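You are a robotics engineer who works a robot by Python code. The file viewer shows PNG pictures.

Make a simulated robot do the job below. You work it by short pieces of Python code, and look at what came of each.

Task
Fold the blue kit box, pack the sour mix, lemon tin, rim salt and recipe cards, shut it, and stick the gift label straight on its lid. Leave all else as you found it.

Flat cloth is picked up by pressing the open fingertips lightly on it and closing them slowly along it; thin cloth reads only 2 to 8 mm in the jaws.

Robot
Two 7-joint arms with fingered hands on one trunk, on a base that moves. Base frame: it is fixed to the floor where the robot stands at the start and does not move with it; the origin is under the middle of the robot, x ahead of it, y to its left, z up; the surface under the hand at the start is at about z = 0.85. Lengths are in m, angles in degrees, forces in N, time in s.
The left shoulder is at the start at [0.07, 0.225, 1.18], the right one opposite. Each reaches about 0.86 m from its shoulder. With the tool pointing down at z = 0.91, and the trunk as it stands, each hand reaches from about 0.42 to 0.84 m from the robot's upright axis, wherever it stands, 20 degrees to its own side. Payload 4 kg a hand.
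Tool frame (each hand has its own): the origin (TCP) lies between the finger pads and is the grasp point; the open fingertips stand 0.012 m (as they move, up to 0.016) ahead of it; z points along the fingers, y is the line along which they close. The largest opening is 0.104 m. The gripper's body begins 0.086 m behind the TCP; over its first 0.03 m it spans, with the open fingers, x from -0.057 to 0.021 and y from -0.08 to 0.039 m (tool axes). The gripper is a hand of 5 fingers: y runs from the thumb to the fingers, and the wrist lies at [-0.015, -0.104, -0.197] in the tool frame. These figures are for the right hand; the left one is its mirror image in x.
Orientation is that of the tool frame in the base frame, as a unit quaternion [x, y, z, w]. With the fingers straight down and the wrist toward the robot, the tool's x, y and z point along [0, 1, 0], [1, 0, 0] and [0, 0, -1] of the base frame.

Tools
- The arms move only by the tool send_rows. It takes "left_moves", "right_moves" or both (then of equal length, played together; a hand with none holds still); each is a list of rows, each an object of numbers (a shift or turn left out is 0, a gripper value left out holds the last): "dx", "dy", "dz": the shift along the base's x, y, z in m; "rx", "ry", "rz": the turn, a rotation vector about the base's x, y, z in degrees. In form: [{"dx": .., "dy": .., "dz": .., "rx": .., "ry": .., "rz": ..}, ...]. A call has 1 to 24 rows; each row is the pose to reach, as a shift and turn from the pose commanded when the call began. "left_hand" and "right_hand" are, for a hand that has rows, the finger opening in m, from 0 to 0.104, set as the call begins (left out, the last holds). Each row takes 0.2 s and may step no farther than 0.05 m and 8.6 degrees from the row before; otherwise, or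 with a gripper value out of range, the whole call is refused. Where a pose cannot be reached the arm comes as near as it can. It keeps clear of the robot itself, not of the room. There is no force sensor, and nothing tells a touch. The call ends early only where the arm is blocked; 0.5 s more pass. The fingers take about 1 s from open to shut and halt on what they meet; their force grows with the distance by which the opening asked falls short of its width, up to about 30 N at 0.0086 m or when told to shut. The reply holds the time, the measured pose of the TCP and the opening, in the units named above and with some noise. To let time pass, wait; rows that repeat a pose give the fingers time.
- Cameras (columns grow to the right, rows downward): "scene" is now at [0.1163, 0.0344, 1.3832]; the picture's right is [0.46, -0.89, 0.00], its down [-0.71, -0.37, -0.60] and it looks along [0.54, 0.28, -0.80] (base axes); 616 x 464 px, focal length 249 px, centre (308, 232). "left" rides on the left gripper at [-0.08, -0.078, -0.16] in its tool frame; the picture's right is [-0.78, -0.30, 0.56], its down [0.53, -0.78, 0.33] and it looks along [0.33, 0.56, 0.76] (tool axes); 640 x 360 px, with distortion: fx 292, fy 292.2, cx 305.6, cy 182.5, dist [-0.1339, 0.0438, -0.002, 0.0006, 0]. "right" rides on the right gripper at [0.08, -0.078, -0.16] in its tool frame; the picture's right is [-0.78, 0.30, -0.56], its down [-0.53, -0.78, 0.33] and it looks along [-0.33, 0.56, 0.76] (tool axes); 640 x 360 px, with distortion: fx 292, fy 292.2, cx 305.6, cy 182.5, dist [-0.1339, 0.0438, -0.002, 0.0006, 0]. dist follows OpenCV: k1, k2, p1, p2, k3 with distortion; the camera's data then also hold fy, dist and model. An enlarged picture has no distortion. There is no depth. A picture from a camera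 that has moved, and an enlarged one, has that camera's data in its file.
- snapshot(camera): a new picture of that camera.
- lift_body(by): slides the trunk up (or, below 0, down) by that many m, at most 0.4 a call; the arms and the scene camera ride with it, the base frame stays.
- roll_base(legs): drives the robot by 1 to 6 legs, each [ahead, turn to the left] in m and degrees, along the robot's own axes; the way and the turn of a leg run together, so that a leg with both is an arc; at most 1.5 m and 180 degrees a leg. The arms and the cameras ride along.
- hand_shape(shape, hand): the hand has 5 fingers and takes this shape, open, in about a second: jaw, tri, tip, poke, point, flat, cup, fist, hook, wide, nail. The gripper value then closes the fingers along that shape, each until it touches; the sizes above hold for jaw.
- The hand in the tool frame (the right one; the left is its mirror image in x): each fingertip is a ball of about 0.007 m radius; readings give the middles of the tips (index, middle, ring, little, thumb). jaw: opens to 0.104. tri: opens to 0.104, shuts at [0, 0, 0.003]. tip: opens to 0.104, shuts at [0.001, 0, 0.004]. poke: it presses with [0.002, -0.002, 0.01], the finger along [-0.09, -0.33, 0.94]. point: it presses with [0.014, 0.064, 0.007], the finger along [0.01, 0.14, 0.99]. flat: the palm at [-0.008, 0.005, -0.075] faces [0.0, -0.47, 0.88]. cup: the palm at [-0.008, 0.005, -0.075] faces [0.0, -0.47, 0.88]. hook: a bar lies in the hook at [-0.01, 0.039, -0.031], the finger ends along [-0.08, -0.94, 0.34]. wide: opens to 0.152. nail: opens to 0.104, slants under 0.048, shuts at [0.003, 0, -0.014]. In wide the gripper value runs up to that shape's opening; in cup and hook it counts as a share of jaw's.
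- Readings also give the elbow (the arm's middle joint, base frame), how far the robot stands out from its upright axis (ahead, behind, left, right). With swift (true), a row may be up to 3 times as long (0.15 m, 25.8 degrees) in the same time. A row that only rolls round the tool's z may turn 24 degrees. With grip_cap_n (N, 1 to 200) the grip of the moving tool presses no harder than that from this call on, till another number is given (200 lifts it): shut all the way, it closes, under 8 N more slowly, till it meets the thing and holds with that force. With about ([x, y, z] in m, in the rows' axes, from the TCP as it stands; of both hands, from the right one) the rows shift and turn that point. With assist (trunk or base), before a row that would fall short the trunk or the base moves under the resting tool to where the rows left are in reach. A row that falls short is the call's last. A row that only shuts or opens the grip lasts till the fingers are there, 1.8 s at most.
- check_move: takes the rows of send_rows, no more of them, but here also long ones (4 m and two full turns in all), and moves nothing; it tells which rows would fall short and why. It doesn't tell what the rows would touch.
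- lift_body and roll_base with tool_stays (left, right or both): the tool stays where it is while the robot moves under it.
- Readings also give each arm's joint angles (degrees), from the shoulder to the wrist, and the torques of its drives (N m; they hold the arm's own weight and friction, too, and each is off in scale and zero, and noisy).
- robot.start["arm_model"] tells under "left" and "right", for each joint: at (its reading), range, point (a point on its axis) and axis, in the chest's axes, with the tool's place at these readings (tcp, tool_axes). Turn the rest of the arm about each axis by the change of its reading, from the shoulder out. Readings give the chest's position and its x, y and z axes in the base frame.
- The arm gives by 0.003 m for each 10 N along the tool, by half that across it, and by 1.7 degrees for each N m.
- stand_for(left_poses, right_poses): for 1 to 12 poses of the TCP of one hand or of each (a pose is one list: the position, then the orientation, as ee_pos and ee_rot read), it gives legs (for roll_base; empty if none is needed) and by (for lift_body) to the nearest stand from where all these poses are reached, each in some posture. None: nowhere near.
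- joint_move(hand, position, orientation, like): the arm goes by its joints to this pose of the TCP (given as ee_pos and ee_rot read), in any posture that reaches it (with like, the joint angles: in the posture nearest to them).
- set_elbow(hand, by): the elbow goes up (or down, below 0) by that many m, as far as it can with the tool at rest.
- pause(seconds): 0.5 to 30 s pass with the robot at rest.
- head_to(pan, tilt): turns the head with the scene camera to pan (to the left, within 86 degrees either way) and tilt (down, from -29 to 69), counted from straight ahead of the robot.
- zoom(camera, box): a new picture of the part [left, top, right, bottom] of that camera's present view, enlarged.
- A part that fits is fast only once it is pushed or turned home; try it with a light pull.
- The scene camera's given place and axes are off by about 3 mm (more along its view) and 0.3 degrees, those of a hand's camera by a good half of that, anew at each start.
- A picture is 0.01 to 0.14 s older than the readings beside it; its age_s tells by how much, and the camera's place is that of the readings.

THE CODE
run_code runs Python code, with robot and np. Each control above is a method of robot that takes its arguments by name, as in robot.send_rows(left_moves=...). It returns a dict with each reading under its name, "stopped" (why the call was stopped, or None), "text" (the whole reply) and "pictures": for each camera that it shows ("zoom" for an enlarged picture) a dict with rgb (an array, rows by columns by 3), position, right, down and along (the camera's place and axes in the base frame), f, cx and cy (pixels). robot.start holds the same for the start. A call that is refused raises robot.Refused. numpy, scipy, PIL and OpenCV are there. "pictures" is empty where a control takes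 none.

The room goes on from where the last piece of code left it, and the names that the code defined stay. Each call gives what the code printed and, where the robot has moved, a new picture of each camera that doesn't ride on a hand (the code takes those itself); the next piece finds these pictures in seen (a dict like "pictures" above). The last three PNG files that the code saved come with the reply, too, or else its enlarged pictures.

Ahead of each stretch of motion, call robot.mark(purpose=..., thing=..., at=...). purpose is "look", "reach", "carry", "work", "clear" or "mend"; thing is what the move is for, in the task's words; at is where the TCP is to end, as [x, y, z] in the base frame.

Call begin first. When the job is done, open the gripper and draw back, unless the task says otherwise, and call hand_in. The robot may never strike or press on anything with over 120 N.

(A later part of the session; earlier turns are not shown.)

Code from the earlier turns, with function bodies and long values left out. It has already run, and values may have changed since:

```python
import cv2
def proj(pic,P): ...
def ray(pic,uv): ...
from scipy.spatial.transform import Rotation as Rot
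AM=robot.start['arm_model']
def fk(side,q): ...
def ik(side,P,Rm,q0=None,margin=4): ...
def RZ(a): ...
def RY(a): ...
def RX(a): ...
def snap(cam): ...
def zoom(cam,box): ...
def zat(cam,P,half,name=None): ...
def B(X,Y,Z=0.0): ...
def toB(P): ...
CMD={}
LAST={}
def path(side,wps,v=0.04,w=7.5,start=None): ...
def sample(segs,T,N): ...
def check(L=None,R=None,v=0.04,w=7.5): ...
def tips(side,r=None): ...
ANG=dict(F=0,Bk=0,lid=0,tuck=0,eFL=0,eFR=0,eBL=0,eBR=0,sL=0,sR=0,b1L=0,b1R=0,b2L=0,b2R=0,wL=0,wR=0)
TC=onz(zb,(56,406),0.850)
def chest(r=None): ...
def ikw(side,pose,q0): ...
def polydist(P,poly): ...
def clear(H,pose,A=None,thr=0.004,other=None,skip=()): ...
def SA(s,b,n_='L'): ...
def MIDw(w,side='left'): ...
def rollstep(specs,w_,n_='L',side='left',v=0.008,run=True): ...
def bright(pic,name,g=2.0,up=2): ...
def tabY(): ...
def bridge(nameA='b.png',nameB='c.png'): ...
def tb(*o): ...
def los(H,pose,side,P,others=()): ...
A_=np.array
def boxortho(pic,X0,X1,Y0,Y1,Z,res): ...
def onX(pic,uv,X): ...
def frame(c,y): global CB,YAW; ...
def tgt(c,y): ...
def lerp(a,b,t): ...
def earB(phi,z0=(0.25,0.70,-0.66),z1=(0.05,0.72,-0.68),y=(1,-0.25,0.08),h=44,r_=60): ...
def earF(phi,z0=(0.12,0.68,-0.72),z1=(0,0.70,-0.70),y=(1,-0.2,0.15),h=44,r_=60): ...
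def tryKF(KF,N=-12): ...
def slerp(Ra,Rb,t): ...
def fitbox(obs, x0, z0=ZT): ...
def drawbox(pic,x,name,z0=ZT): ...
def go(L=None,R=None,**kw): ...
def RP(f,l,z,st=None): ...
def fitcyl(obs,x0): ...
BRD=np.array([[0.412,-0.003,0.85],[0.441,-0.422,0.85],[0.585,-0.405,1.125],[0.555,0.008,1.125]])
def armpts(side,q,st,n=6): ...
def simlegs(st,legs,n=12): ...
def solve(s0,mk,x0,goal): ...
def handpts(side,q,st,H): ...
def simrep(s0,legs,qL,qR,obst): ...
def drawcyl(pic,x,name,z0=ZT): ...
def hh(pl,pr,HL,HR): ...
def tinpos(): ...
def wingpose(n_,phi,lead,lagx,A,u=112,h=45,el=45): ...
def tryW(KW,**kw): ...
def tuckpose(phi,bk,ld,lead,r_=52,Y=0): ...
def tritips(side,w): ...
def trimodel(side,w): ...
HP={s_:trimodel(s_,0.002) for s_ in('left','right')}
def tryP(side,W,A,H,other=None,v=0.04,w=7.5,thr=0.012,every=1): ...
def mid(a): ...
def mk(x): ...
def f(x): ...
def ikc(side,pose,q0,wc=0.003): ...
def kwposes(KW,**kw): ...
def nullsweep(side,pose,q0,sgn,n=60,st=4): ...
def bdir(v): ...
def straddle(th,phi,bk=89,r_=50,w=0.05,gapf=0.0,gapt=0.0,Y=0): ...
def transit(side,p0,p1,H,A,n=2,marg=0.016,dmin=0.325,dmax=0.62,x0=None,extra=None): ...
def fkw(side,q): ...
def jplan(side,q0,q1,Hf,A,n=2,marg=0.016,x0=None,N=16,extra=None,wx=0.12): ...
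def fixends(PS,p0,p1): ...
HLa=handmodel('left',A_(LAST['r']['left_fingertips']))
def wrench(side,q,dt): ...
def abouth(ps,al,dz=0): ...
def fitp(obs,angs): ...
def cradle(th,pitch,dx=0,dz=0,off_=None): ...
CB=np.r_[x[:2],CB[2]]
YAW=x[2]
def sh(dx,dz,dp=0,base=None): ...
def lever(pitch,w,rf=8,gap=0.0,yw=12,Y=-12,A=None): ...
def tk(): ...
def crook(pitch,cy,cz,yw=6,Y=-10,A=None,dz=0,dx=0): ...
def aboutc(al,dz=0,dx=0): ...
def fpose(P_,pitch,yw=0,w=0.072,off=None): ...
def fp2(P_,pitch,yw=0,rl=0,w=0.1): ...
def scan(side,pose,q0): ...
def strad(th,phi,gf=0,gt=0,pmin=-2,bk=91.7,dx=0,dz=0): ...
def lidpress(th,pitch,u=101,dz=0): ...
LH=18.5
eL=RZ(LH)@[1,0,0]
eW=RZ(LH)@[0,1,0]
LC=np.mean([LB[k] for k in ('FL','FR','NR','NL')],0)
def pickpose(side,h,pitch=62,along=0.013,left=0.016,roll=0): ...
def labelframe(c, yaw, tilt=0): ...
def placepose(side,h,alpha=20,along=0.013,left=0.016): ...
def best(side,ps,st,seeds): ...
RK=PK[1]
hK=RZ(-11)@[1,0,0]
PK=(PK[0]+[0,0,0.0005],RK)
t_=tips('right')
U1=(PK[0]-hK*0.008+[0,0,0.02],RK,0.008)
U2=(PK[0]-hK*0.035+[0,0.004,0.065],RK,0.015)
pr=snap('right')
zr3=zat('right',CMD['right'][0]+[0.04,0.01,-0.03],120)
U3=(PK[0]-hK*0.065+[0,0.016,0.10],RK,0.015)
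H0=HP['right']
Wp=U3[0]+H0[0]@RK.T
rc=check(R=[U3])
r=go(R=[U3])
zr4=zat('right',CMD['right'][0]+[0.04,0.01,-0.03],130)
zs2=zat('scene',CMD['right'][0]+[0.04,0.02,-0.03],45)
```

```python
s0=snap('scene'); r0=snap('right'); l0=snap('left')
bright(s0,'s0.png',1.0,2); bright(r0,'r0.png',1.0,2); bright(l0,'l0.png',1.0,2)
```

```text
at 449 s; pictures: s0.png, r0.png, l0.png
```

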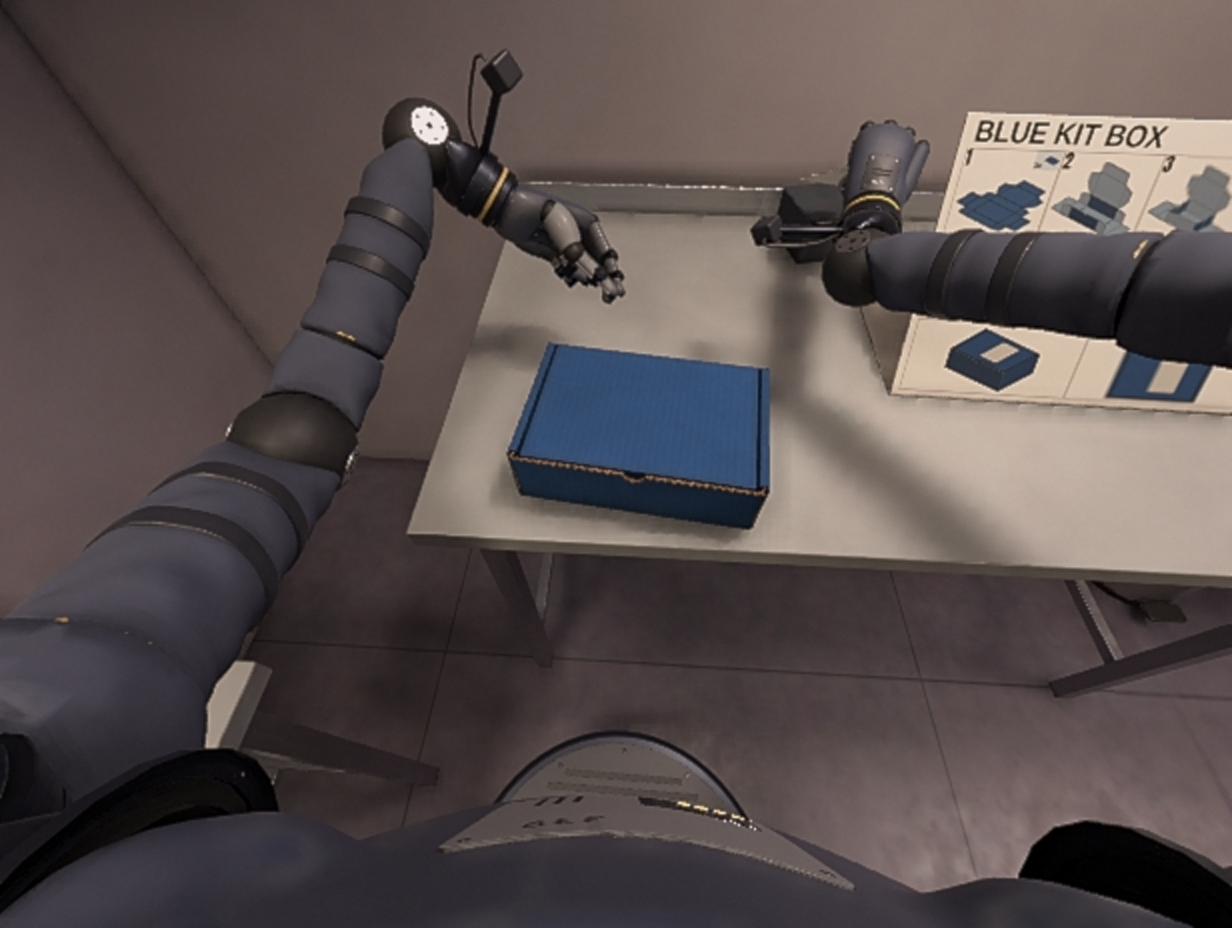

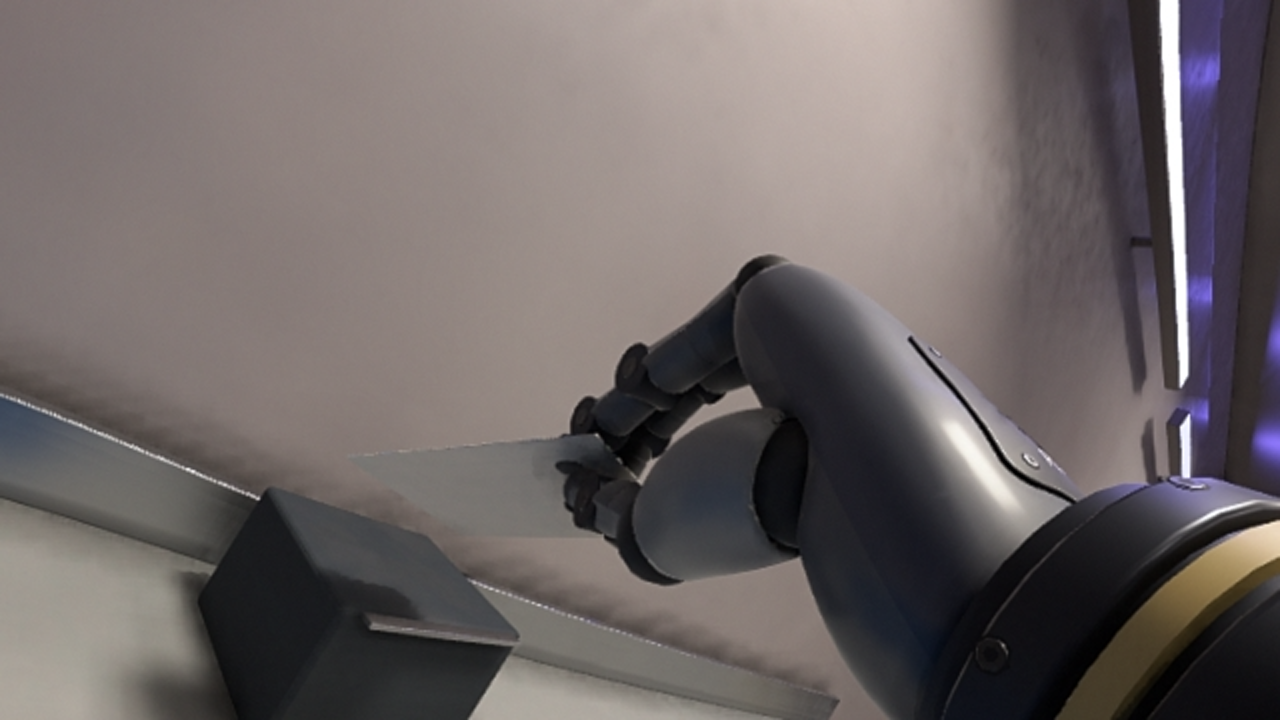

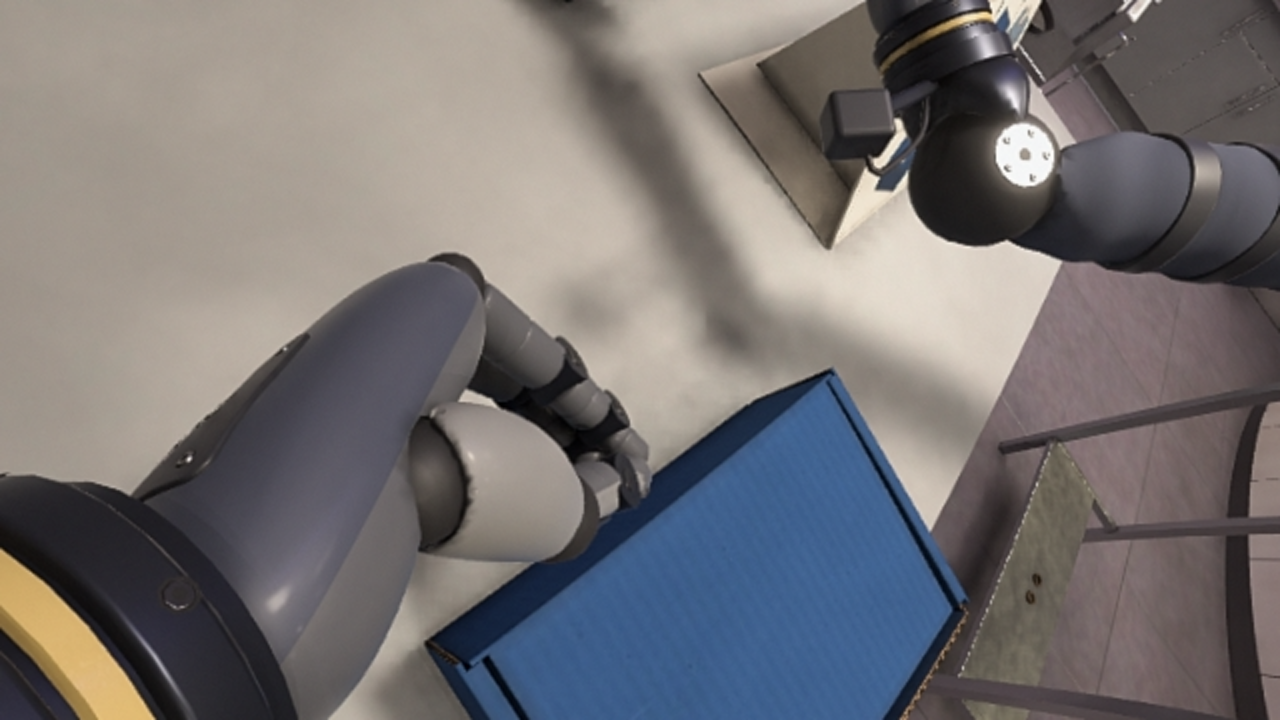

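```python
zr5=zoom('right',[160,190,340,291]); bright(zr5,'zr5.png',1.5,2); print(zr5['rgb'].shape)
zb=zoom('scene',[440,130,616,230]); bright(zb,'zb.png',1.0,2)
zs3=zoom('scene',[385,45,485,120]); bright(zs3,'zs3.png',1.3,2)
```

```text
(358, 640, 3)
at 449 s; pictures: zr5.png, zb.png, zs3.png
```

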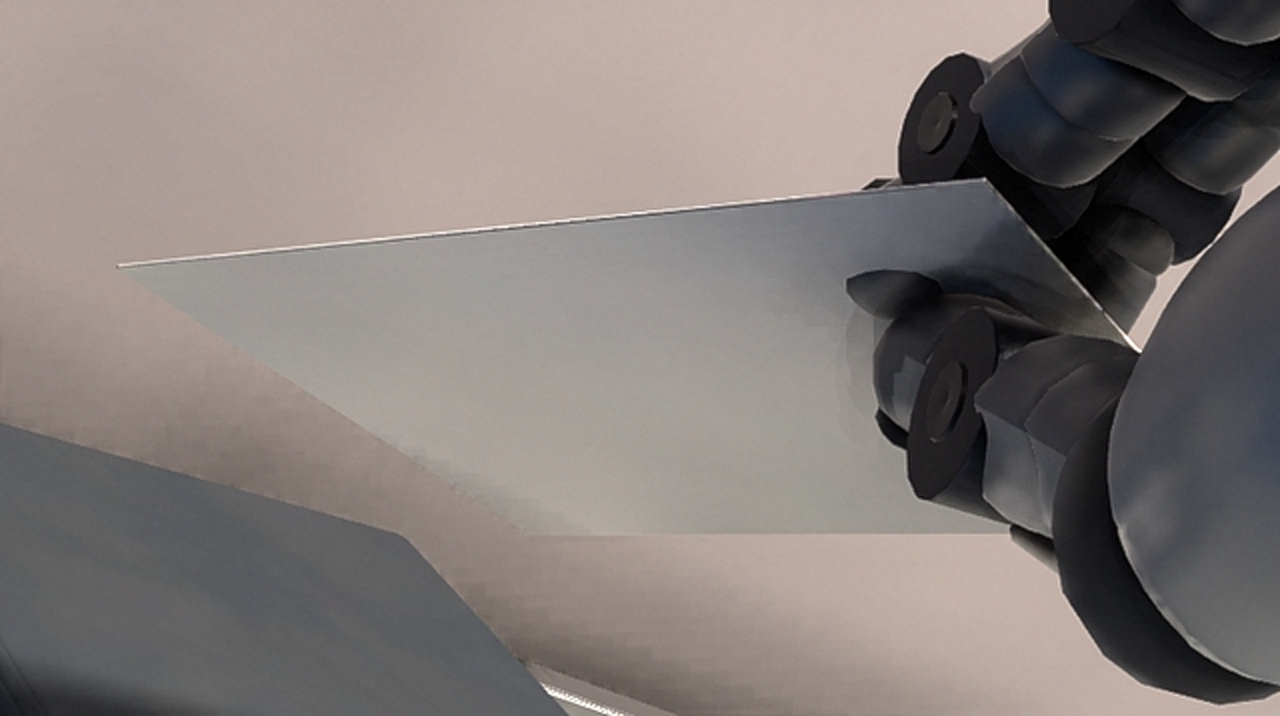

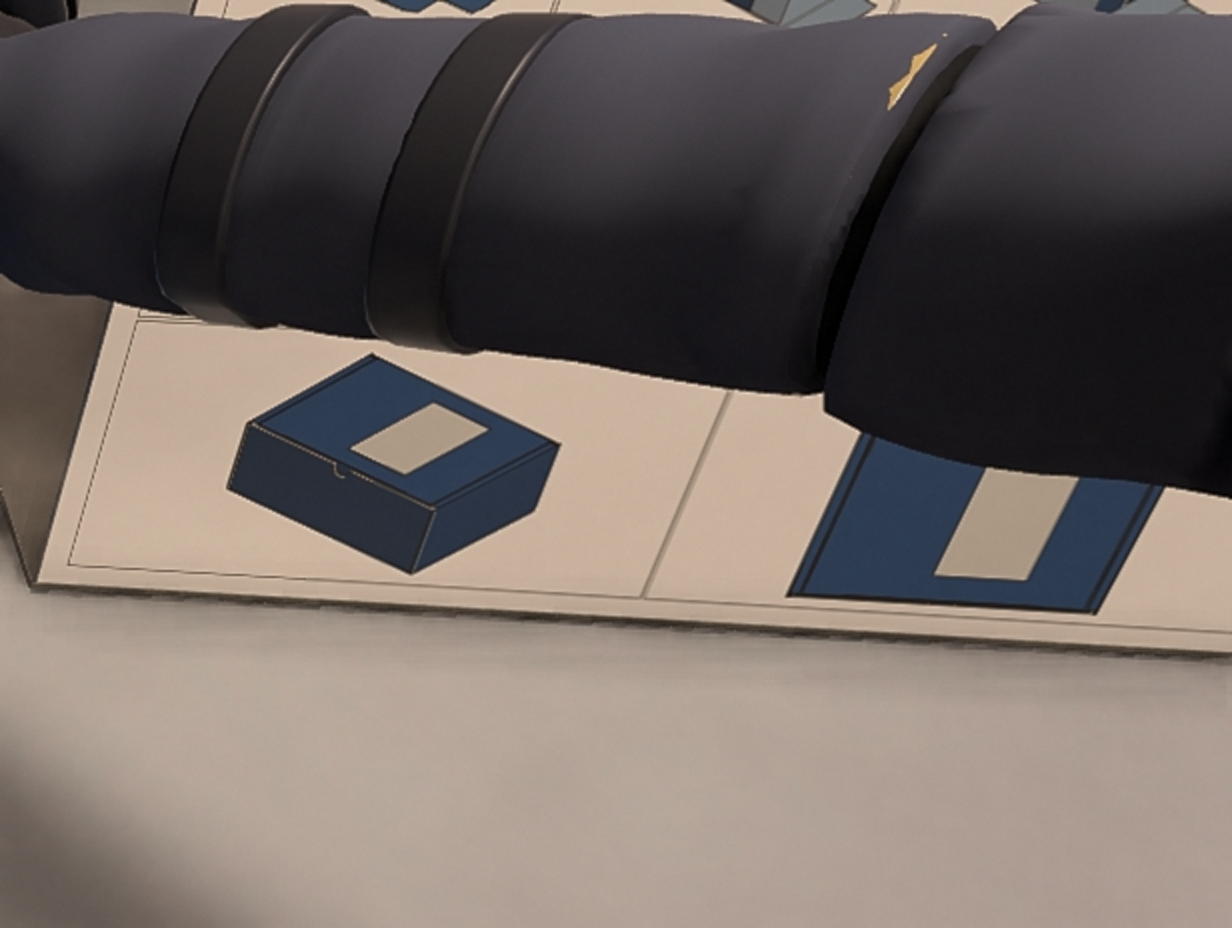

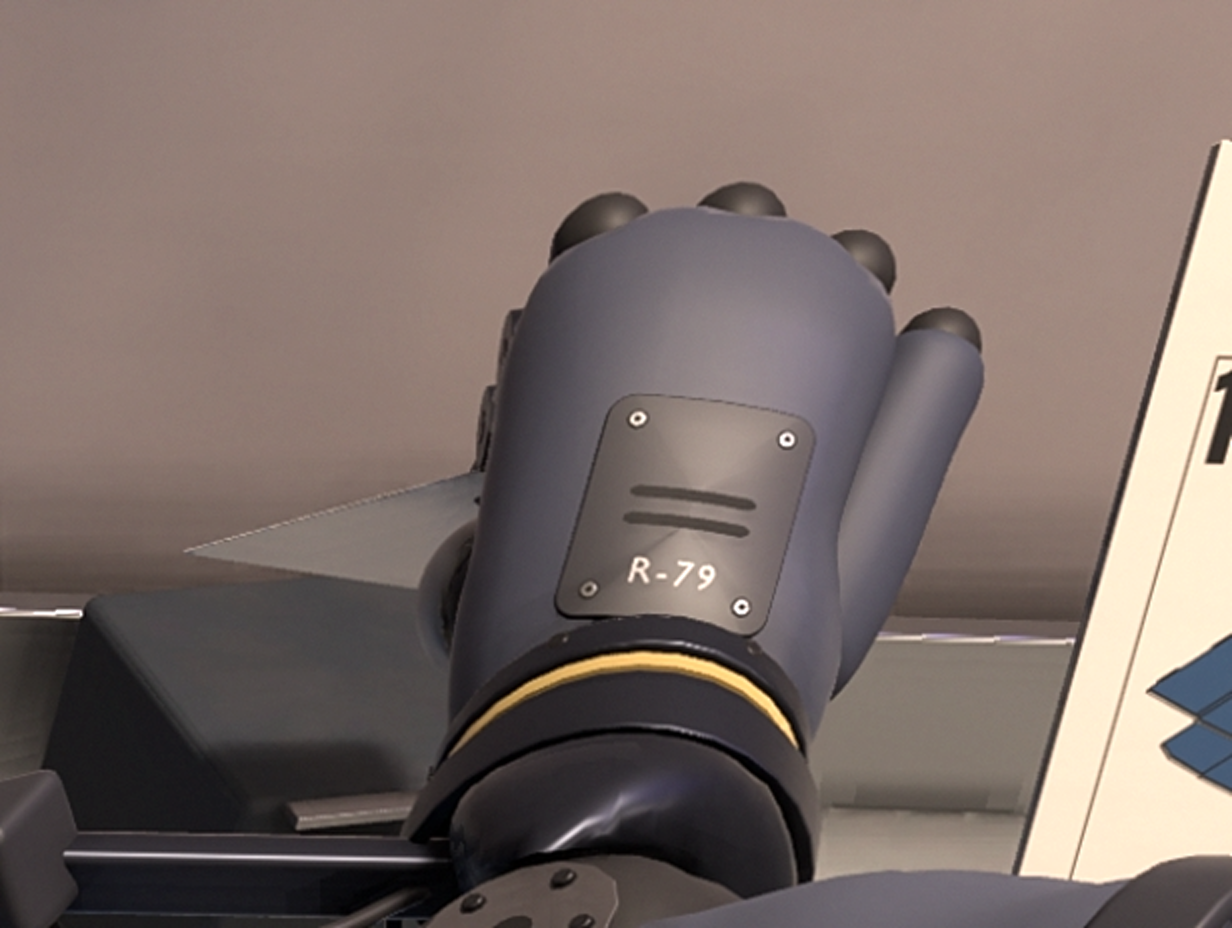

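```python
import os,glob
print(os.getcwd()); fs=sorted(glob.glob('*.png'),key=os.path.getmtime); print(len(fs), fs[:80])
cand=[]
BC=np.mean(BRD,0)
for k,v in list(globals().items()):
    if isinstance(v,dict) and 'rgb' in v and 'position' in v:
        try:
            P=np.array(BRD); q=P[0]+(P[1]-P[0])*0.35+(P[3]-P[0])*0.15
            uv,z=proj(v,q); H,W=v['rgb'].shape[:2]
            if z[0]>0 and 0<uv[0,0]<W and 0<uv[0,1]<H: cand.append((round(v['f']/z[0]),k,uv[0].round().tolist()))
        except Exception as e: pass
print(sorted(cand,reverse=True)[:30])
```

```text
/workdir/runs/start0
14 ['l2.png', 'l.png', 'r2.png', 's.png', 'r.png', 'b.png', 'c.png', 'a.png', 's0.png', 'r0.png', 'l0.png', 'zr5.png', 'zb.png', 'zs3.png']
[(1415, 'zb', [246.0, 243.0]), (623, 'pic', [539.0, 297.0]), (608, 'HLm', [410.0, 240.0]), (539, 'l0', [456.0, 77.0]), (538, 'pl', [456.0, 77.0]), (505, 'HRn', [378.0, 344.0]), (499, 'pr0', [453.0, 260.0]), (485, 'zL', [559.0, 198.0]), (415, 'S_right', [310.0, 265.0]), (404, 's0', [510.0, 183.0]), (346, 'Sc', [462.0, 232.0]), (343, 'Snow', [460.0, 234.0]), (343, 'Sn', [494.0, 230.0]), (336, 'p', [476.0, 222.0]), (316, 'S_mid', [258.0, 217.0])]
at 449 s; pictures: none, as the robot has not moved
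```

```python
from scipy.optimize import least_squares
LW,LLn=0.0766,0.115
LCOR=dict(FL=[LLn/2,LW/2,0],FR=[LLn/2,-LW/2,0],NL=[-LLn/2,LW/2,0],NR=[-LLn/2,-LW/2,0]); LCOR={k:np.array(v) for k,v in LCOR.items()}
def toolpose(r=None,side='right'):
    r=r or LAST['r']; return np.array(r[side+'_ee_pos']),Rot.from_quat(r[side+'_ee_rot']).as_matrix()
def labfit(obs,x0,prior=None):
    # obs: (pic,name,uv): name a corner 'FL' or an edge 'FL-NL'; x: centre, rotvec in base
    def res(x):
        c=x[:3]; Rl=Rot.from_rotvec(x[3:]).as_matrix(); out=[]
        for pic,nm,uv in obs:
            o,d=ray(pic,uv)
            if '-' in nm:
                a,b=[c+Rl@LCOR[k] for k in nm.split('-')]; n_=np.cross(b-a,d); out.append((a-o)@n_/np.linalg.norm(n_)*1000)
            else:
                a=c+Rl@LCOR[nm]; out+=list(np.cross(a-o,d)*1000)
        if prior: out+=list(prior(c,Rl))
        return np.array(out)
    s=least_squares(res,x0); return s.x[:3],Rot.from_rotvec(s.x[3:]).as_matrix(),s
pT,RT=toolpose()
h=lambda u,v:((u+0.5)/2-0.5,(v+0.5)/2-0.5)
obs=[(zr5,'FL',h(118,266)),(zr5,'NL',h(985,180)),(zr5,'NL-NR',h(1137,350)),(zr5,'FR-NR',h(600,536)),(zr5,'FR-NR',h(1005,533)),(zr5,'FL-FR',h(380,437)),
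     (zs3,'FL',h(186,551)),(zs3,'FL-NL',h(470,473)),(zs3,'FL-FR',h(415,587))]
Rl0=RZ(LH)@RY(30); x0=np.r_[pT+Rl0@[0.045,-0.016,0],Rot.from_matrix(Rl0).as_rotvec()]
for ob in (obs[:6],obs):
    c,Rl,s=labfit(ob,x0)
    print('res',np.round(s.fun,2))
    print('label in tool: c',np.round(RT.T@(c-pT)*1000,1),'\n',np.round(RT.T@Rl,3))
    print('corners base',{k:np.round(c+Rl@v,3).tolist() for k,v in LCOR.items()})
    print('tips in label',np.round((tips('right')-c)@Rl*1000,1))
    print('euler ZYX',Rot.from_matrix(Rl).as_euler('ZYX',degrees=True))
```

```text
res [-0.   -0.05  0.03  0.04  0.06 -0.02 -0.03  0.1  -0.08 -0.01]
label in tool: c [ 2.8 -3.1 48.4] 
 [[ 0.448  0.89   0.081]
 [-0.111 -0.034  0.993]
 [ 0.887 -0.454  0.084]]
corners base {'FL': [0.699, 0.126, 0.98], 'FR': [0.717, 0.053, 0.966], 'NL': [0.607, 0.091, 1.039], 'NR': [0.625, 0.018, 1.025]}
tips in label [[ -37.7   24.7    3.1]
 [ -46.7    8.6    3.2]
 [-112.6   26.4  -13.5]
 [-123.3   19.1  -16.4]
 [ -41.5   18.3   -6.8]]
euler ZYX [20.53138779 31.10443274 12.35058979]
res [-0.2  -0.23 -0.62  0.08  0.12 -0.06  0.14  0.09 -0.21 -0.14  0.25  0.13
  0.53 -0.13  0.18]
label in tool: c [ 3.7 -3.9 46.3] 
 [[ 0.446  0.891  0.082]
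 [-0.108 -0.037  0.993]
 [ 0.889 -0.452  0.08 ]]
corners base {'FL': [0.697, 0.127, 0.98], 'FR': [0.715, 0.054, 0.966], 'NL': [0.604, 0.093, 1.039], 'NR': [0.623, 0.02, 1.025]}
tips in label [[ -36.3   22.8    4.2]
 [ -45.3    6.7    4.3]
 [-111.3   24.4  -12.1]
 [-122.    17.1  -15.1]
 [ -40.1   16.4   -5.7]]
euler ZYX [20.31452815 30.96426092 12.09691843]
at 449 s; pictures: none, as the robot has not moved
```

```python
cT=RT.T@(c-pT); RlT=RT.T@Rl
z1=zoom('scene',[465,158,530,207]); bright(z1,'z1.png',1.3,2)
z2=zoom('scene',[545,160,616,213]); bright(z2,'z2.png',1.3,2)
```

```text
at 449 s; pictures: z1.png, z2.png
```

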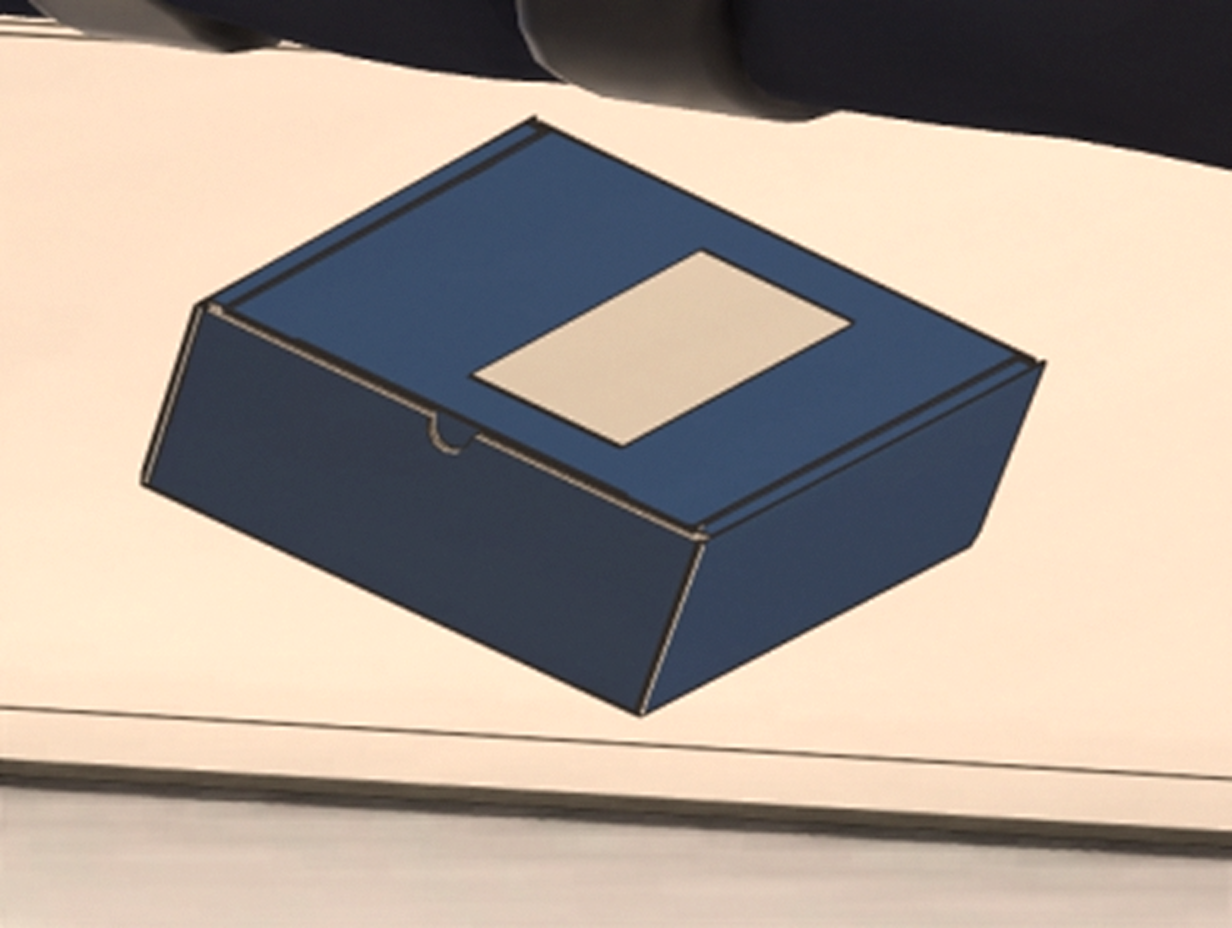

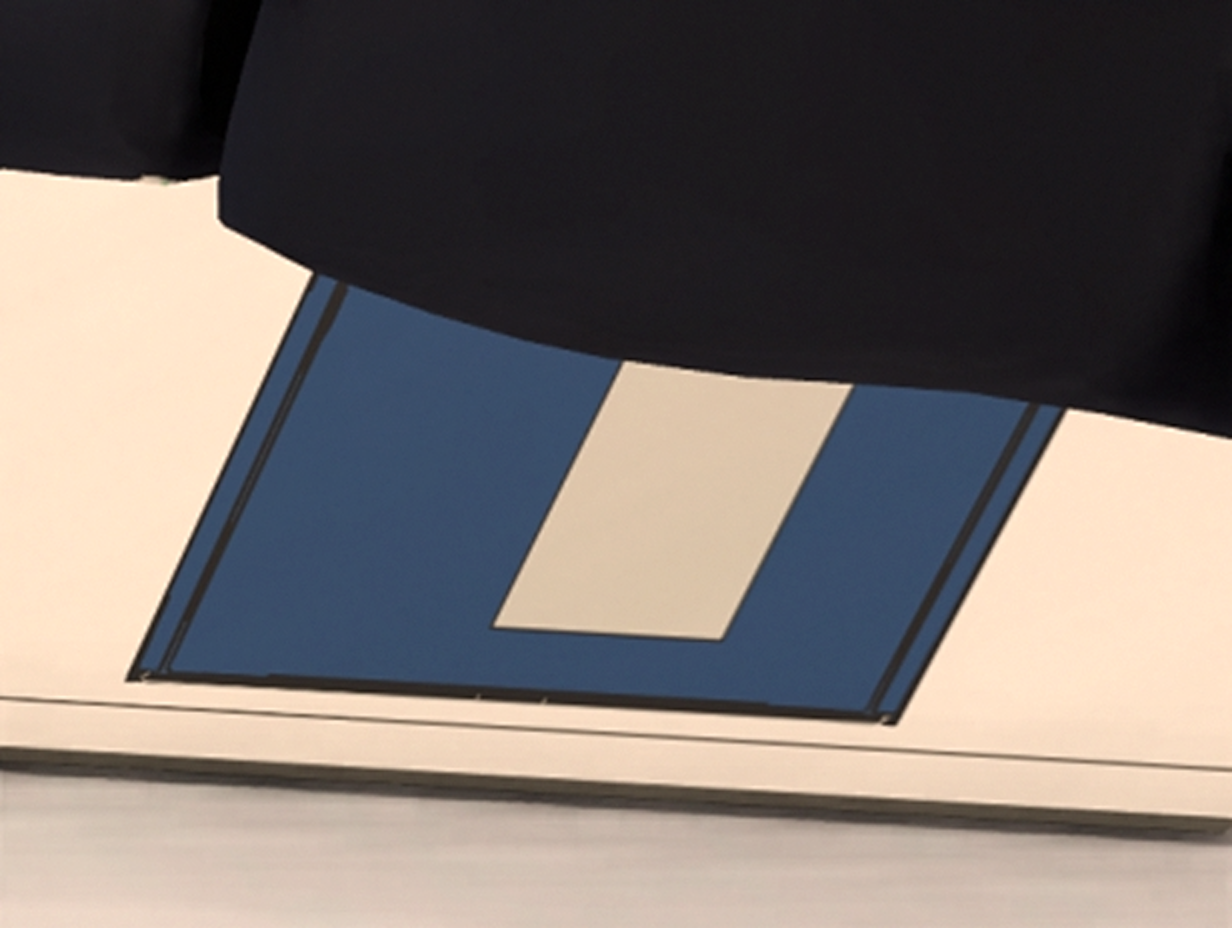

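```python
src=np.float32([[548,131],[1017,354],[692,524],[233,308]]) # lid BL,BR,FR,FL
dst=np.float32([[82,115],[82,-115],[-82,-115],[-82,115]])
Hh=cv2.getPerspectiveTransform(src,dst)
lab=cv2.perspectiveTransform(np.float32([[[702,249],[853,323],[623,447],[471,376]]]),Hh)[0]; print(lab.round(1),lab.mean(0))
# top view via the board plane
Pb=np.array(BRD); nb=np.cross(Pb[1]-Pb[0],Pb[3]-Pb[0]); nb/=np.linalg.norm(nb); ub=(Pb[1]-Pb[0])/np.linalg.norm(Pb[1]-Pb[0]); vb=np.cross(nb,ub)
def onb(pic,uv):
    o,d=ray(pic,h(*uv)); X=o+d*((Pb[0]-o)@nb)/(d@nb); return np.array([(X-Pb[0])@ub,(X-Pb[0])@vb])*1000
a,b,c1,c2=[onb(z2,u) for u in [(168,670),(868,709),(493,627),(723,639)]]
sc=230/np.linalg.norm(b-a); e=(b-a)/np.linalg.norm(b-a); m=(a+b)/2
print([( ((p-m)@e*sc).round(1), (np.cross(np.r_[e,0],np.r_[p-m,0])[2]*sc).round(1)) for p in (c1,c2)])
```

```text
[[ 60.   18.4]
 [ 58.8 -57.1]
 [-58.9 -57.9]
 [-59.2  17.8]] [  0.1643467 -19.702452 ]
[(np.float64(-18.4), np.float64(21.2)), (np.float64(56.5), np.float64(21.5))]
at 449 s; pictures: none, as the robot has not moved
```

```python
TGT=np.array([-0.001,-0.0185]); TY=-0.2; ZL=0.079
def labpose(alpha,dz=0,dx=0,dy=0,roll=0):
    Rl=RZ(YAW+TY)@RY(alpha)@RX(roll); far=B(TGT[0]+LLn/2+dx,TGT[1]+dy,ZL+dz); return far-Rl@[LLn/2,0,0],Rl
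def toolfor(c,Rl): R_=Rl@RlT.T; return (c-R_@cT,R_)
HRc=trimodel('right',0.0); HRo=trimodel('right',0.012)
for al in (12,15,18,20,22,25):
    ps=toolfor(*labpose(al)); q,e=ikw('right',ps,[20,-7,-73,102,-97,-99,51])
    print(al,np.round(toB(ps[0])*1000),np.round(q),round(e,1),clear(HRc,ps,ANG,0.015),'|',clear(HRo,ps,ANG,0.015))
    print('   ',scan('right',ps,q))
print(AM['right']['range'])
```

```text
12 [-42.  -1. 100.] [  22.   -1.  -77.   97. -104. -102.   66.] 0.0 F:t1=-13 lid:t2=-10 F:t2=-9 tuck:t2=-9 lid:t3=-7 lid:t1=-6 tuck:t1=-6 tuck:t3=9 | F:t1=-12 lid:t2=-9 lid:t3=-9 tuck:t2=-9 F:t2=-8 tuck:t1=-6 lid:t1=-5 tuck:t3=8
    0.97:-145x 0.99:-149x 1.00:-153x 1.02:-155x J4=97
15 [-41.  -1. 105.] [  21.   -1.  -76.  100. -103. -101.   63.] 0.0 F:t1=-8 F:t2=-4 lid:t2=-4 lid:t1=-4 tuck:t2=-4 tuck:t1=-4 lid:t3=-1 tuck:t3=11 | F:t1=-10 lid:t2=-7 F:t2=-6 lid:t3=-6 tuck:t2=-6 lid:t1=-5 tuck:t1=-5 tuck:t3=9
    0.97:-144x 0.99:-148x 1.01:-152x 1.02:-154x J4=99
18 [-39.  -1. 110.] [  21.   -2.  -75.  102. -101. -100.   60.] 0.0 F:t1=-1 lid:t1=1 tuck:t1=1 F:t2=3 lid:t2=3 tuck:t2=3 lid:t3=5 tuck:t3=15 | F:t1=-4 lid:t1=-1 tuck:t1=-1 F:t2=0 lid:t3=0 lid:t2=0 tuck:t2=0 tuck:t3=11
    0.97:-144x 0.99:-148x 1.01:-151x 1.03:-153x J4=101
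20 [-38.  -1. 113.] [ 21.  -3. -74. 103. -99. -99.  58.] 0.0 F:t1=4 lid:t1=5 tuck:t1=5 F:t2=8 lid:t2=8 tuck:t2=8 lid:t3=9 | F:t1=1 lid:t1=3 tuck:t1=3 lid:t2=4 F:t2=5 lid:t3=5 tuck:t2=5 tuck:t3=14
    0.97:-143x 0.99:-147x 1.01:-150x 1.03:-153x J4=103
22 [-37.  -1. 117.] [ 20.  -3. -73. 105. -98. -99.  56.] 0.0 F:t1=9 lid:t1=10 tuck:t1=10 lid:t2=12 F:t2=13 lid:t3=13 tuck:t2=13 | F:t1=6 lid:t2=8 lid:t1=8 tuck:t1=8 lid:t3=9 F:t2=10 tuck:t2=10
    0.97:-143x 0.99:-147x 1.01:-150x 1.03:-152x J4=104
25 [-35.  -1. 121.] [ 20.  -4. -72. 106. -96. -98.  52.] 0.0  | F:t1=14 lid:t2=14 lid:t3=15 lid:t1=15 tuck:t1=15
    0.97:-142x 0.99:-146x 1.01:-149x 1.03:-151x J4=106
[[-66.0, 170.0], [-23.0, 147.0], [-147.0, 147.0], [2.0, 144.0], [-164.0, 164.0], [-115.0, 115.0], [-172.0, 172.0]]
at 449 s; pictures: none, as the robot has not moved
```

```python
PH=toolfor(*labpose(20,dz=0.03))
qn=LAST['r']['right_joint angles']
M1=(np.array([0.46,0.14,1.04]),slerp(CMD['right'][1],PH[1],0.35))
P=tryP('right',[M1,PH],ANG,HRc,other=(HLa,CMD['left']),thr=0.03)
```

```text
0 [ 317. -201.  178.] [  97   32 -119   85  -11  -73  119] 0.0 brd 0.042 
1 [ 282. -188.  181.] [  98   33 -119   93  -11  -81  117] 0.0 brd 0.057 
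2 [ 247. -176.  184.] [  98   32 -119  100  -11  -90  115] 0.0 brd 0.084 
3 [ 211. -163.  186.] [  98   31 -119  106  -11  -98  113] 0.0 brd 0.112 
4 [ 178. -146.  186.] [  98   29 -119  111  -11 -107  111] 0.0 brd 0.138 
5 [ 147. -126.  180.] [  81   29 -102  113  -26 -111   94] 0.0 brd 0.168 
6 [ 116. -105.  173.] [  66   25  -89  114  -42 -111   79] 0.0 brd 0.199 F:wrist=26 lid:wrist=27 tuck:wrist=27
7 [ 85. -84. 167.] [  56   20  -83  115  -54 -111   70] 0.0 brd 0.231 F:wrist=27
8 [ 55. -63. 161.] [  49   14  -81  114  -65 -111   63] 0.0 brd 0.263 F:cam=23 lid:cam=24 tuck:cam=24 F:cuff=29
9 [ 24. -42. 155.] [  44    9  -80  112  -74 -111   58] 0.0 brd 0.296 F:cam=21 lid:cam=24 tuck:cam=24 sL:cam=24 eFL:cam=25 iL:cam=25 wL:cam=30
10 [ -7. -22. 149.] [  39    4  -81  110  -82 -111   54] 0.0 brd 0.328 
11 [-38.  -1. 143.] [  34   -1  -82  107  -90 -111   52] 0.0 brd 0.361
at 449 s; pictures: none, as the robot has not moved
```

```python
def labcorners(ps): 
    c=ps[0]+ps[1]@cT; Rl=ps[1]@RlT; return np.array([c+Rl@v for v in LCOR.values()])
def armpts(side,q):
    c,A=chest(); J=fk(side,q)[2]; return [c+A@j for j in J]
q1,e=ikw('right',PH,[21,-3,-74,103,-99,-99,58]); print(q1.round(),e)
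for t in np.linspace(0,1,13):
    q=A_(qn)+(q1-A_(qn))*t; ps=fkw('right',q); J=armpts('right',q); W=ps[0]+HRc[0]@ps[1].T
    print(round(t,2),np.round(toB(ps[0])*1000),'elb',J[3].round(2),'wr',J[5].round(2),'labminZ',round(labcorners(ps)[:,2].min(),3),'brd %.3f'%(polydist(W,np.array(BRD))-HRc[1]).min(),clear(HRc,ps,ANG,0.03,(HLa,CMD['left'])))
nullsweep('right',PH,q1,1,n=60)
r=check(R=[M1,PH])
```

```text
[ 22.  -4. -73. 107. -99. -98.  53.] 6.990761443372322e-06
0.0 [ 354. -216.  176.] elb [ 0.18 -0.09  1.15] wr [0.4  0.1  1.03] labminZ 0.966 brd 0.029 
0.08 [ 330. -155.  140.] elb [ 0.19 -0.07  1.12] wr [0.38 0.15 0.99] labminZ 0.934 brd 0.089 sR:wrist=27
0.17 [299. -98. 112.] elb [ 0.19 -0.05  1.09] wr [0.35 0.18 0.96] labminZ 0.908 brd 0.147 iR:wrist=-16 Bk:wrist=-14 lid:wrist=-14 wR:wrist=-14 sR:wrist=-14 eBR:wrist=-10 Bk:cam=10 lid:cam=10
0.25 [262. -46.  91.] elb [ 0.19 -0.04  1.05] wr [0.31 0.22 0.93] labminZ 0.886 brd 0.199 lid:wrist=-40 Bk:cuff=-28 lid:cuff=-28 Bk:cam=-17 lid:camarm=-11 lid:cam=-8 Bk:camarm=-4 wR:wrist=-3
0.33 [222.  -1.  79.] elb [ 0.19 -0.02  1.02] wr [0.28 0.25 0.91] labminZ 0.875 brd 0.246 Bk:cuff=-30 lid:cuff=-30 lid:wrist=-19 Bk:palm=-5 lid:palm=-5 lid:camarm=8 base:cam=10 table:cam=14
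0.42 [180.  34.  75.] elb [ 0.18 -0.01  0.99] wr [0.24 0.28 0.89] labminZ 0.874 brd 0.285 lid:cuff=-21 lid:palm=-21 Bk:t1=-16 lid:t1=-13 Bk:palm=-8 base:cam=-4 lid:wrist=-4 table:cam=0
0.5 [138.  60.  79.] elb [0.16 0.01 0.96] wr [0.2  0.31 0.89] labminZ 0.882 brd 0.319 tuck:wrist=-35 F:wrist=-31 lid:palm=-20 wL:cam=-20 iL:cam=-18 lid:cuff=-17 Bk:t1=-15 lid:t1=-13
0.58 [100.  75.  88.] elb [0.15 0.02 0.93] wr [0.16 0.33 0.88] labminZ 0.896 brd 0.347 tuck:cuff=-33 F:cuff=-28 lid:palm=-21 lid:cuff=-19 sL:cam=-19 F:cam=-18 lid:t1=-18 eFL:cam=-18
0.67 [ 65.  79. 102.] elb [0.12 0.04 0.9 ] wr [0.13 0.35 0.89] labminZ 0.915 brd 0.368 F:cuff=-30 tuck:cuff=-30 lid:cuff=-27 lid:palm=-17 lid:t1=-12 lid:t2=-8 lid:t3=-4 tuck:palm=-1
0.75 [ 34.  73. 116.] elb [0.1  0.05 0.88] wr [0.1  0.36 0.9 ] labminZ 0.933 brd 0.382 F:cuff=-10 F:palm=-5 lid:cuff=-4 tuck:cuff=-4 lid:palm=-2 tuck:palm=-2 lid:t1=1 lid:t2=5
0.83 [  8.  56. 129.] elb [0.07 0.07 0.85] wr [0.07 0.37 0.91] labminZ 0.949 brd 0.381 lid:t1=15 F:t1=16 tuck:t1=16 F:cuff=19 lid:t2=19 F:palm=20 lid:t3=23 lid:palm=24
0.92 [-15.  31. 139.] elb [0.04 0.08 0.84] wr [0.05 0.38 0.92] labminZ 0.959 brd 0.373 lid:t1=26 tuck:t1=26 F:t1=27 lid:t2=30
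1.0 [-38.  -1. 143.] elb [0.01 0.1  0.82] wr [0.04 0.38 0.94] labminZ 0.961 brd 0.361 
[ 22  -4 -73 107 -99 -98  53] [0.008 0.097 0.823] 
[  33   -2  -81  107  -91 -110   52] [0.062 0.088 0.85 ] 
[  44   -1  -90  107  -83 -121   52] [0.109 0.087 0.888] LIM
[  55   -2  -98  107  -73 -132   55] [0.146 0.094 0.931] LIM
[  64   -4 -106  107  -62 -142   61] [0.171 0.107 0.976] LIM
[  72   -6 -112  107  -49 -149   70] [0.185 0.122 1.015] LIM
[  78   -9 -116  107  -35 -154   80] [0.19  0.137 1.047] LIM
[  83  -11 -120  107  -20 -156   92] [0.191 0.151 1.073] LIM
[  87  -14 -123  107   -5 -157  104] [0.19  0.164 1.095] LIM
[  91  -16 -125  107    9 -157  117] [0.186 0.177 1.116] LIM
[  95  -19 -128  107   24 -156  129] [0.179 0.191 1.137] LIM
[  99  -23 -131  107   39 -153  141] [0.168 0.208 1.16 ] LIM
12 rows; every row is in reach
right fingertips at the last pose, as now bent (base frame): [[0.244, 0.304, 0.997], [0.235, 0.289, 1.0], [0.168, 0.308, 1.007], [0.157, 0.301, 1.009], [0.236, 0.299, 0.989]]
at 449 s; pictures: scene
```

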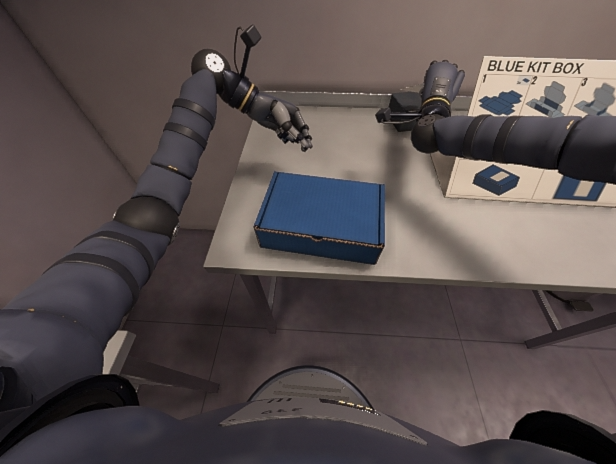

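```python
def tabd(P):
    T=(np.atleast_2d(P)-TC)@RZ(5.0); return np.linalg.norm(np.stack([np.maximum(-T[:,0],0),np.maximum(T[:,1],0),np.maximum(np.maximum(np.atleast_2d(P)[:,2]-0.849,0.82-np.atleast_2d(P)[:,2]),0)],1),axis=1)
def iklim(side,pose,q0,marg):
    c,A=chest(); return ik(side,A.T@(pose[0]-c),A.T@pose[1],q0,margin=marg)
def sim(W,marg=4,q=None,side='right',H=None,other=None,start=None):
    segs,T=path(side,W,0.04,7.5,start); N=int(np.ceil(T)); P=sample(segs,T,N); q=LAST['r'][side+'_joint angles'] if q is None else q
    for i,ps in enumerate(P):
        q,e=iklim(side,ps,q,marg); J=armpts(side,q); fa=np.array([J[3]+(J[5]-J[3])*t for t in np.linspace(0,1,8)])
        Pb=(fa-CB)@RZ(YAW); bd=np.linalg.norm(np.maximum(np.abs(Pb-[0,0,0.04])-[0.087,0.127,0.042],0),axis=1)
        print(i,np.round(toB(ps[0])*1000),np.round(q).astype(int),round(e,1),'elb',J[3].round(2),'fa-tab %.3f fa-box %.3f'%(tabd(fa).min(),bd.min()),'labZ %.3f'%labcorners(ps)[:,2].min(),clear(H or HRc,ps,ANG,0.035,other))
    return q
M1=(np.array([0.47,0.14,1.05]),slerp(CMD['right'][1],PH[1],0.2)); M2=(np.array([0.29,0.26,1.04]),slerp(CMD['right'][1],PH[1],0.7))
for mg in (2,15): sim([M1,M2,PH],mg,other=(HLa,CMD['left'])); print()
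```

```text
0 [ 317. -200.  181.] [  98   32 -119   86  -10  -72  119] 0.0 elb [ 0.18 -0.09  1.15] fa-tab 0.182 fa-box 0.108 labZ 0.973 
1 [ 282. -187.  186.] [  99   33 -119   94  -10  -80  117] 0.0 elb [ 0.18 -0.1   1.16] fa-tab 0.185 fa-box 0.104 labZ 0.979 
2 [ 246. -173.  191.] [ 100   33 -119  101   -9  -88  115] 0.0 elb [ 0.18 -0.1   1.16] fa-tab 0.187 fa-box 0.103 labZ 0.985 
3 [ 210. -159.  197.] [ 100   33 -118  108   -9  -96  113] 0.0 elb [ 0.18 -0.1   1.17] fa-tab 0.190 fa-box 0.105 labZ 0.992 
4 [ 177. -140.  197.] [ 100   29 -118  113   -9 -105  111] 0.0 elb [ 0.19 -0.08  1.16] fa-tab 0.186 fa-box 0.101 labZ 0.994 
5 [ 145. -119.  195.] [  94   27 -113  115  -13 -113  105] 0.0 elb [ 0.19 -0.06  1.14] fa-tab 0.179 fa-box 0.094 labZ 0.994 
6 [112. -99. 193.] [  72   26  -91  117  -35 -113   81] 0.0 elb [ 0.18 -0.06  1.03] fa-tab 0.173 fa-box 0.089 labZ 0.995 
7 [ 80. -78. 191.] [  61   20  -83  118  -49 -113   68] 0.0 elb [ 0.17 -0.03  0.97] fa-tab 0.123 fa-box 0.075 labZ 0.996 
8 [ 47. -57. 190.] [  53   13  -80  118  -60 -113   60] 0.0 elb [0.15 0.01 0.93] fa-tab 0.088 fa-box 0.072 labZ 0.996 
9 [ 15. -37. 186.] [  47    7  -80  117  -71 -113   53] 0.0 elb [0.13 0.04 0.9 ] fa-tab 0.072 fa-box 0.077 labZ 0.995 
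10 [-11. -19. 165.] [  42    3  -82  112  -80 -113   52] 0.0 elb [0.1  0.06 0.88] fa-tab 0.076 fa-box 0.097 labZ 0.978 
11 [-38.  -1. 143.] [  36   -1  -84  107  -89 -113   52] 0.0 elb [0.08 0.09 0.86] fa-tab 0.096 fa-box 0.119 labZ 0.961 F:t1=34 lid:t1=34 tuck:t1=34

0 [ 317. -200.  181.] [  98   32 -119   86  -10  -72  119] 0.0 elb [ 0.18 -0.09  1.15] fa-tab 0.182 fa-box 0.108 labZ 0.973 
1 [ 282. -187.  186.] [  99   33 -119   94  -10  -80  117] 0.0 elb [ 0.18 -0.1   1.16] fa-tab 0.185 fa-box 0.104 labZ 0.979 
2 [ 246. -173.  191.] [ 100   33 -119  101   -9  -88  115] 0.0 elb [ 0.18 -0.1   1.16] fa-tab 0.187 fa-box 0.103 labZ 0.985 
3 [ 210. -159.  197.] [ 100   33 -118  108   -9  -96  113] 0.0 elb [ 0.18 -0.1   1.17] fa-tab 0.190 fa-box 0.105 labZ 0.992 
4 [ 177. -140.  197.] [  81   34  -96  113  -23 -100   94] 0.0 elb [ 0.17 -0.1   1.08] fa-tab 0.186 fa-box 0.101 labZ 0.994 
5 [ 145. -119.  195.] [  63   29  -78  115  -38 -100   77] 0.0 elb [ 0.16 -0.08  0.99] fa-tab 0.146 fa-box 0.089 labZ 0.994 
6 [112. -99. 193.] [  52   23  -71  117  -50 -100   66] 0.0 elb [ 0.14 -0.05  0.94] fa-tab 0.100 fa-box 0.069 labZ 0.995 
7 [ 80. -78. 191.] [  45   16  -68  118  -60 -100   59] 0.0 elb [ 0.12 -0.01  0.9 ] fa-tab 0.079 fa-box 0.065 labZ 0.996 
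8 [ 47. -57. 190.] [  40   10  -68  118  -70 -100   53] 0.0 elb [0.1  0.02 0.88] fa-tab 0.081 fa-box 0.081 labZ 0.996 
9 [ 15. -37. 186.] [  35    4  -70  117  -79 -100   50] 0.0 elb [0.08 0.06 0.86] fa-tab 0.096 fa-box 0.105 labZ 0.995 
10 [-11. -19. 165.] [  30    0  -73  112  -89 -100   51] 0.0 elb [0.05 0.08 0.84] fa-tab 0.117 fa-box 0.131 labZ 0.978 
11 [-38.  -1. 143.] [  24   -4  -74  107  -98 -100   52] 0.0 elb [0.02 0.1  0.83] fa-tab 0.135 fa-box 0.153 labZ 0.961 F:t1=34 lid:t1=34 tuck:t1=34
at 449 s; pictures: none, as the robot has not moved
```

```python
def simq(W,marg):
    segs,T=path('right',W,0.04,7.5); N=int(np.ceil(T)); P=sample(segs,T,N); q=LAST['r']['right_joint angles']; m1=m2=9; em=0; dq=0
    for ps in P:
        qq,e=iklim('right',ps,q,marg); dq=max(dq,np.abs(qq-q).max()); q=qq; J=armpts('right',q); fa=np.array([J[3]+(J[5]-J[3])*t for t in np.linspace(0,1,8)])
        Pb=(fa-CB)@RZ(YAW); bd=np.linalg.norm(np.maximum(np.abs(Pb-[0,0,0.04])-[0.087,0.127,0.042],0),axis=1)
        m1=min(m1,tabd(fa).min()); m2=min(m2,bd.min()); em=max(em,e)
    return N,round(m1,3),round(m2,3),round(em,1),round(dq),np.round(q).astype(int).tolist()
Rc=CMD['right'][1]
for nm,W in dict(
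  a=[(np.array([0.47,0.14,1.07]),slerp(Rc,PH[1],0.2)),(np.array([0.28,0.26,1.08]),slerp(Rc,PH[1],0.7)),PH],
  b=[(np.array([0.45,0.12,1.06]),Rc),(np.array([0.27,0.20,1.06]),Rc),PH],
  c=[(np.array([0.45,0.14,1.06]),RZ(10)@Rc),(np.array([0.26,0.24,1.06]),RZ(10)@Rc),PH],
  d=[(np.array([0.45,0.14,1.06]),RZ(15)@Rc),(np.array([0.25,0.22,1.05]),RZ(15)@slerp(Rc,PH[1],0.5)),PH],
  e=[(np.array([0.45,0.14,1.08]),slerp(Rc,PH[1],0.5)),(np.array([0.25,0.24,1.08]),PH[1]),PH],
  f=[(np.array([0.45,0.12,1.06]),slerp(Rc,PH[1],0.5)),(np.array([0.25,0.18,1.05]),PH[1]),PH],
  ).items():
    print(nm,simq(W,2),simq(W,15))
```

```text
a (13, np.float64(0.071), np.float64(0.079), np.float64(0.0), 27, [36, -1, -84, 107, -89, -113, 52]) (13, np.float64(0.074), np.float64(0.078), np.float64(0.0), 24, [24, -4, -74, 107, -98, -100, 52])
b (13, np.float64(0.076), np.float64(0.11), np.float64(0.0), 30, [36, -1, -84, 107, -89, -113, 52]) (13, np.float64(0.114), np.float64(0.098), np.float64(3.5), 33, [12, -8, -65, 107, -107, -87, 55])
c (15, np.float64(0.073), np.float64(0.107), np.float64(0.0), 23, [36, -1, -84, 107, -89, -113, 52]) (15, np.float64(0.112), np.float64(0.109), np.float64(4.4), 32, [12, -8, -65, 107, -107, -87, 55])
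d (14, np.float64(0.076), np.float64(0.113), np.float64(0.0), 19, [36, -1, -84, 107, -89, -113, 52]) (14, np.float64(0.114), np.float64(0.089), np.float64(4.3), 39, [12, -8, -65, 107, -107, -87, 55])
e (13, np.float64(0.072), np.float64(0.084), np.float64(0.0), 21, [36, -1, -84, 107, -89, -113, 52]) (13, np.float64(0.079), np.float64(0.077), np.float64(0.0), 32, [24, -4, -74, 107, -98, -100, 52])
f (14, np.float64(0.084), np.float64(0.087), np.float64(0.0), 18, [36, -1, -84, 107, -89, -113, 52]) (14, np.float64(0.098), np.float64(0.078), np.float64(0.3), 30, [20, -5, -71, 107, -101, -95, 53])
at 449 s; pictures: none, as the robot has not moved
```

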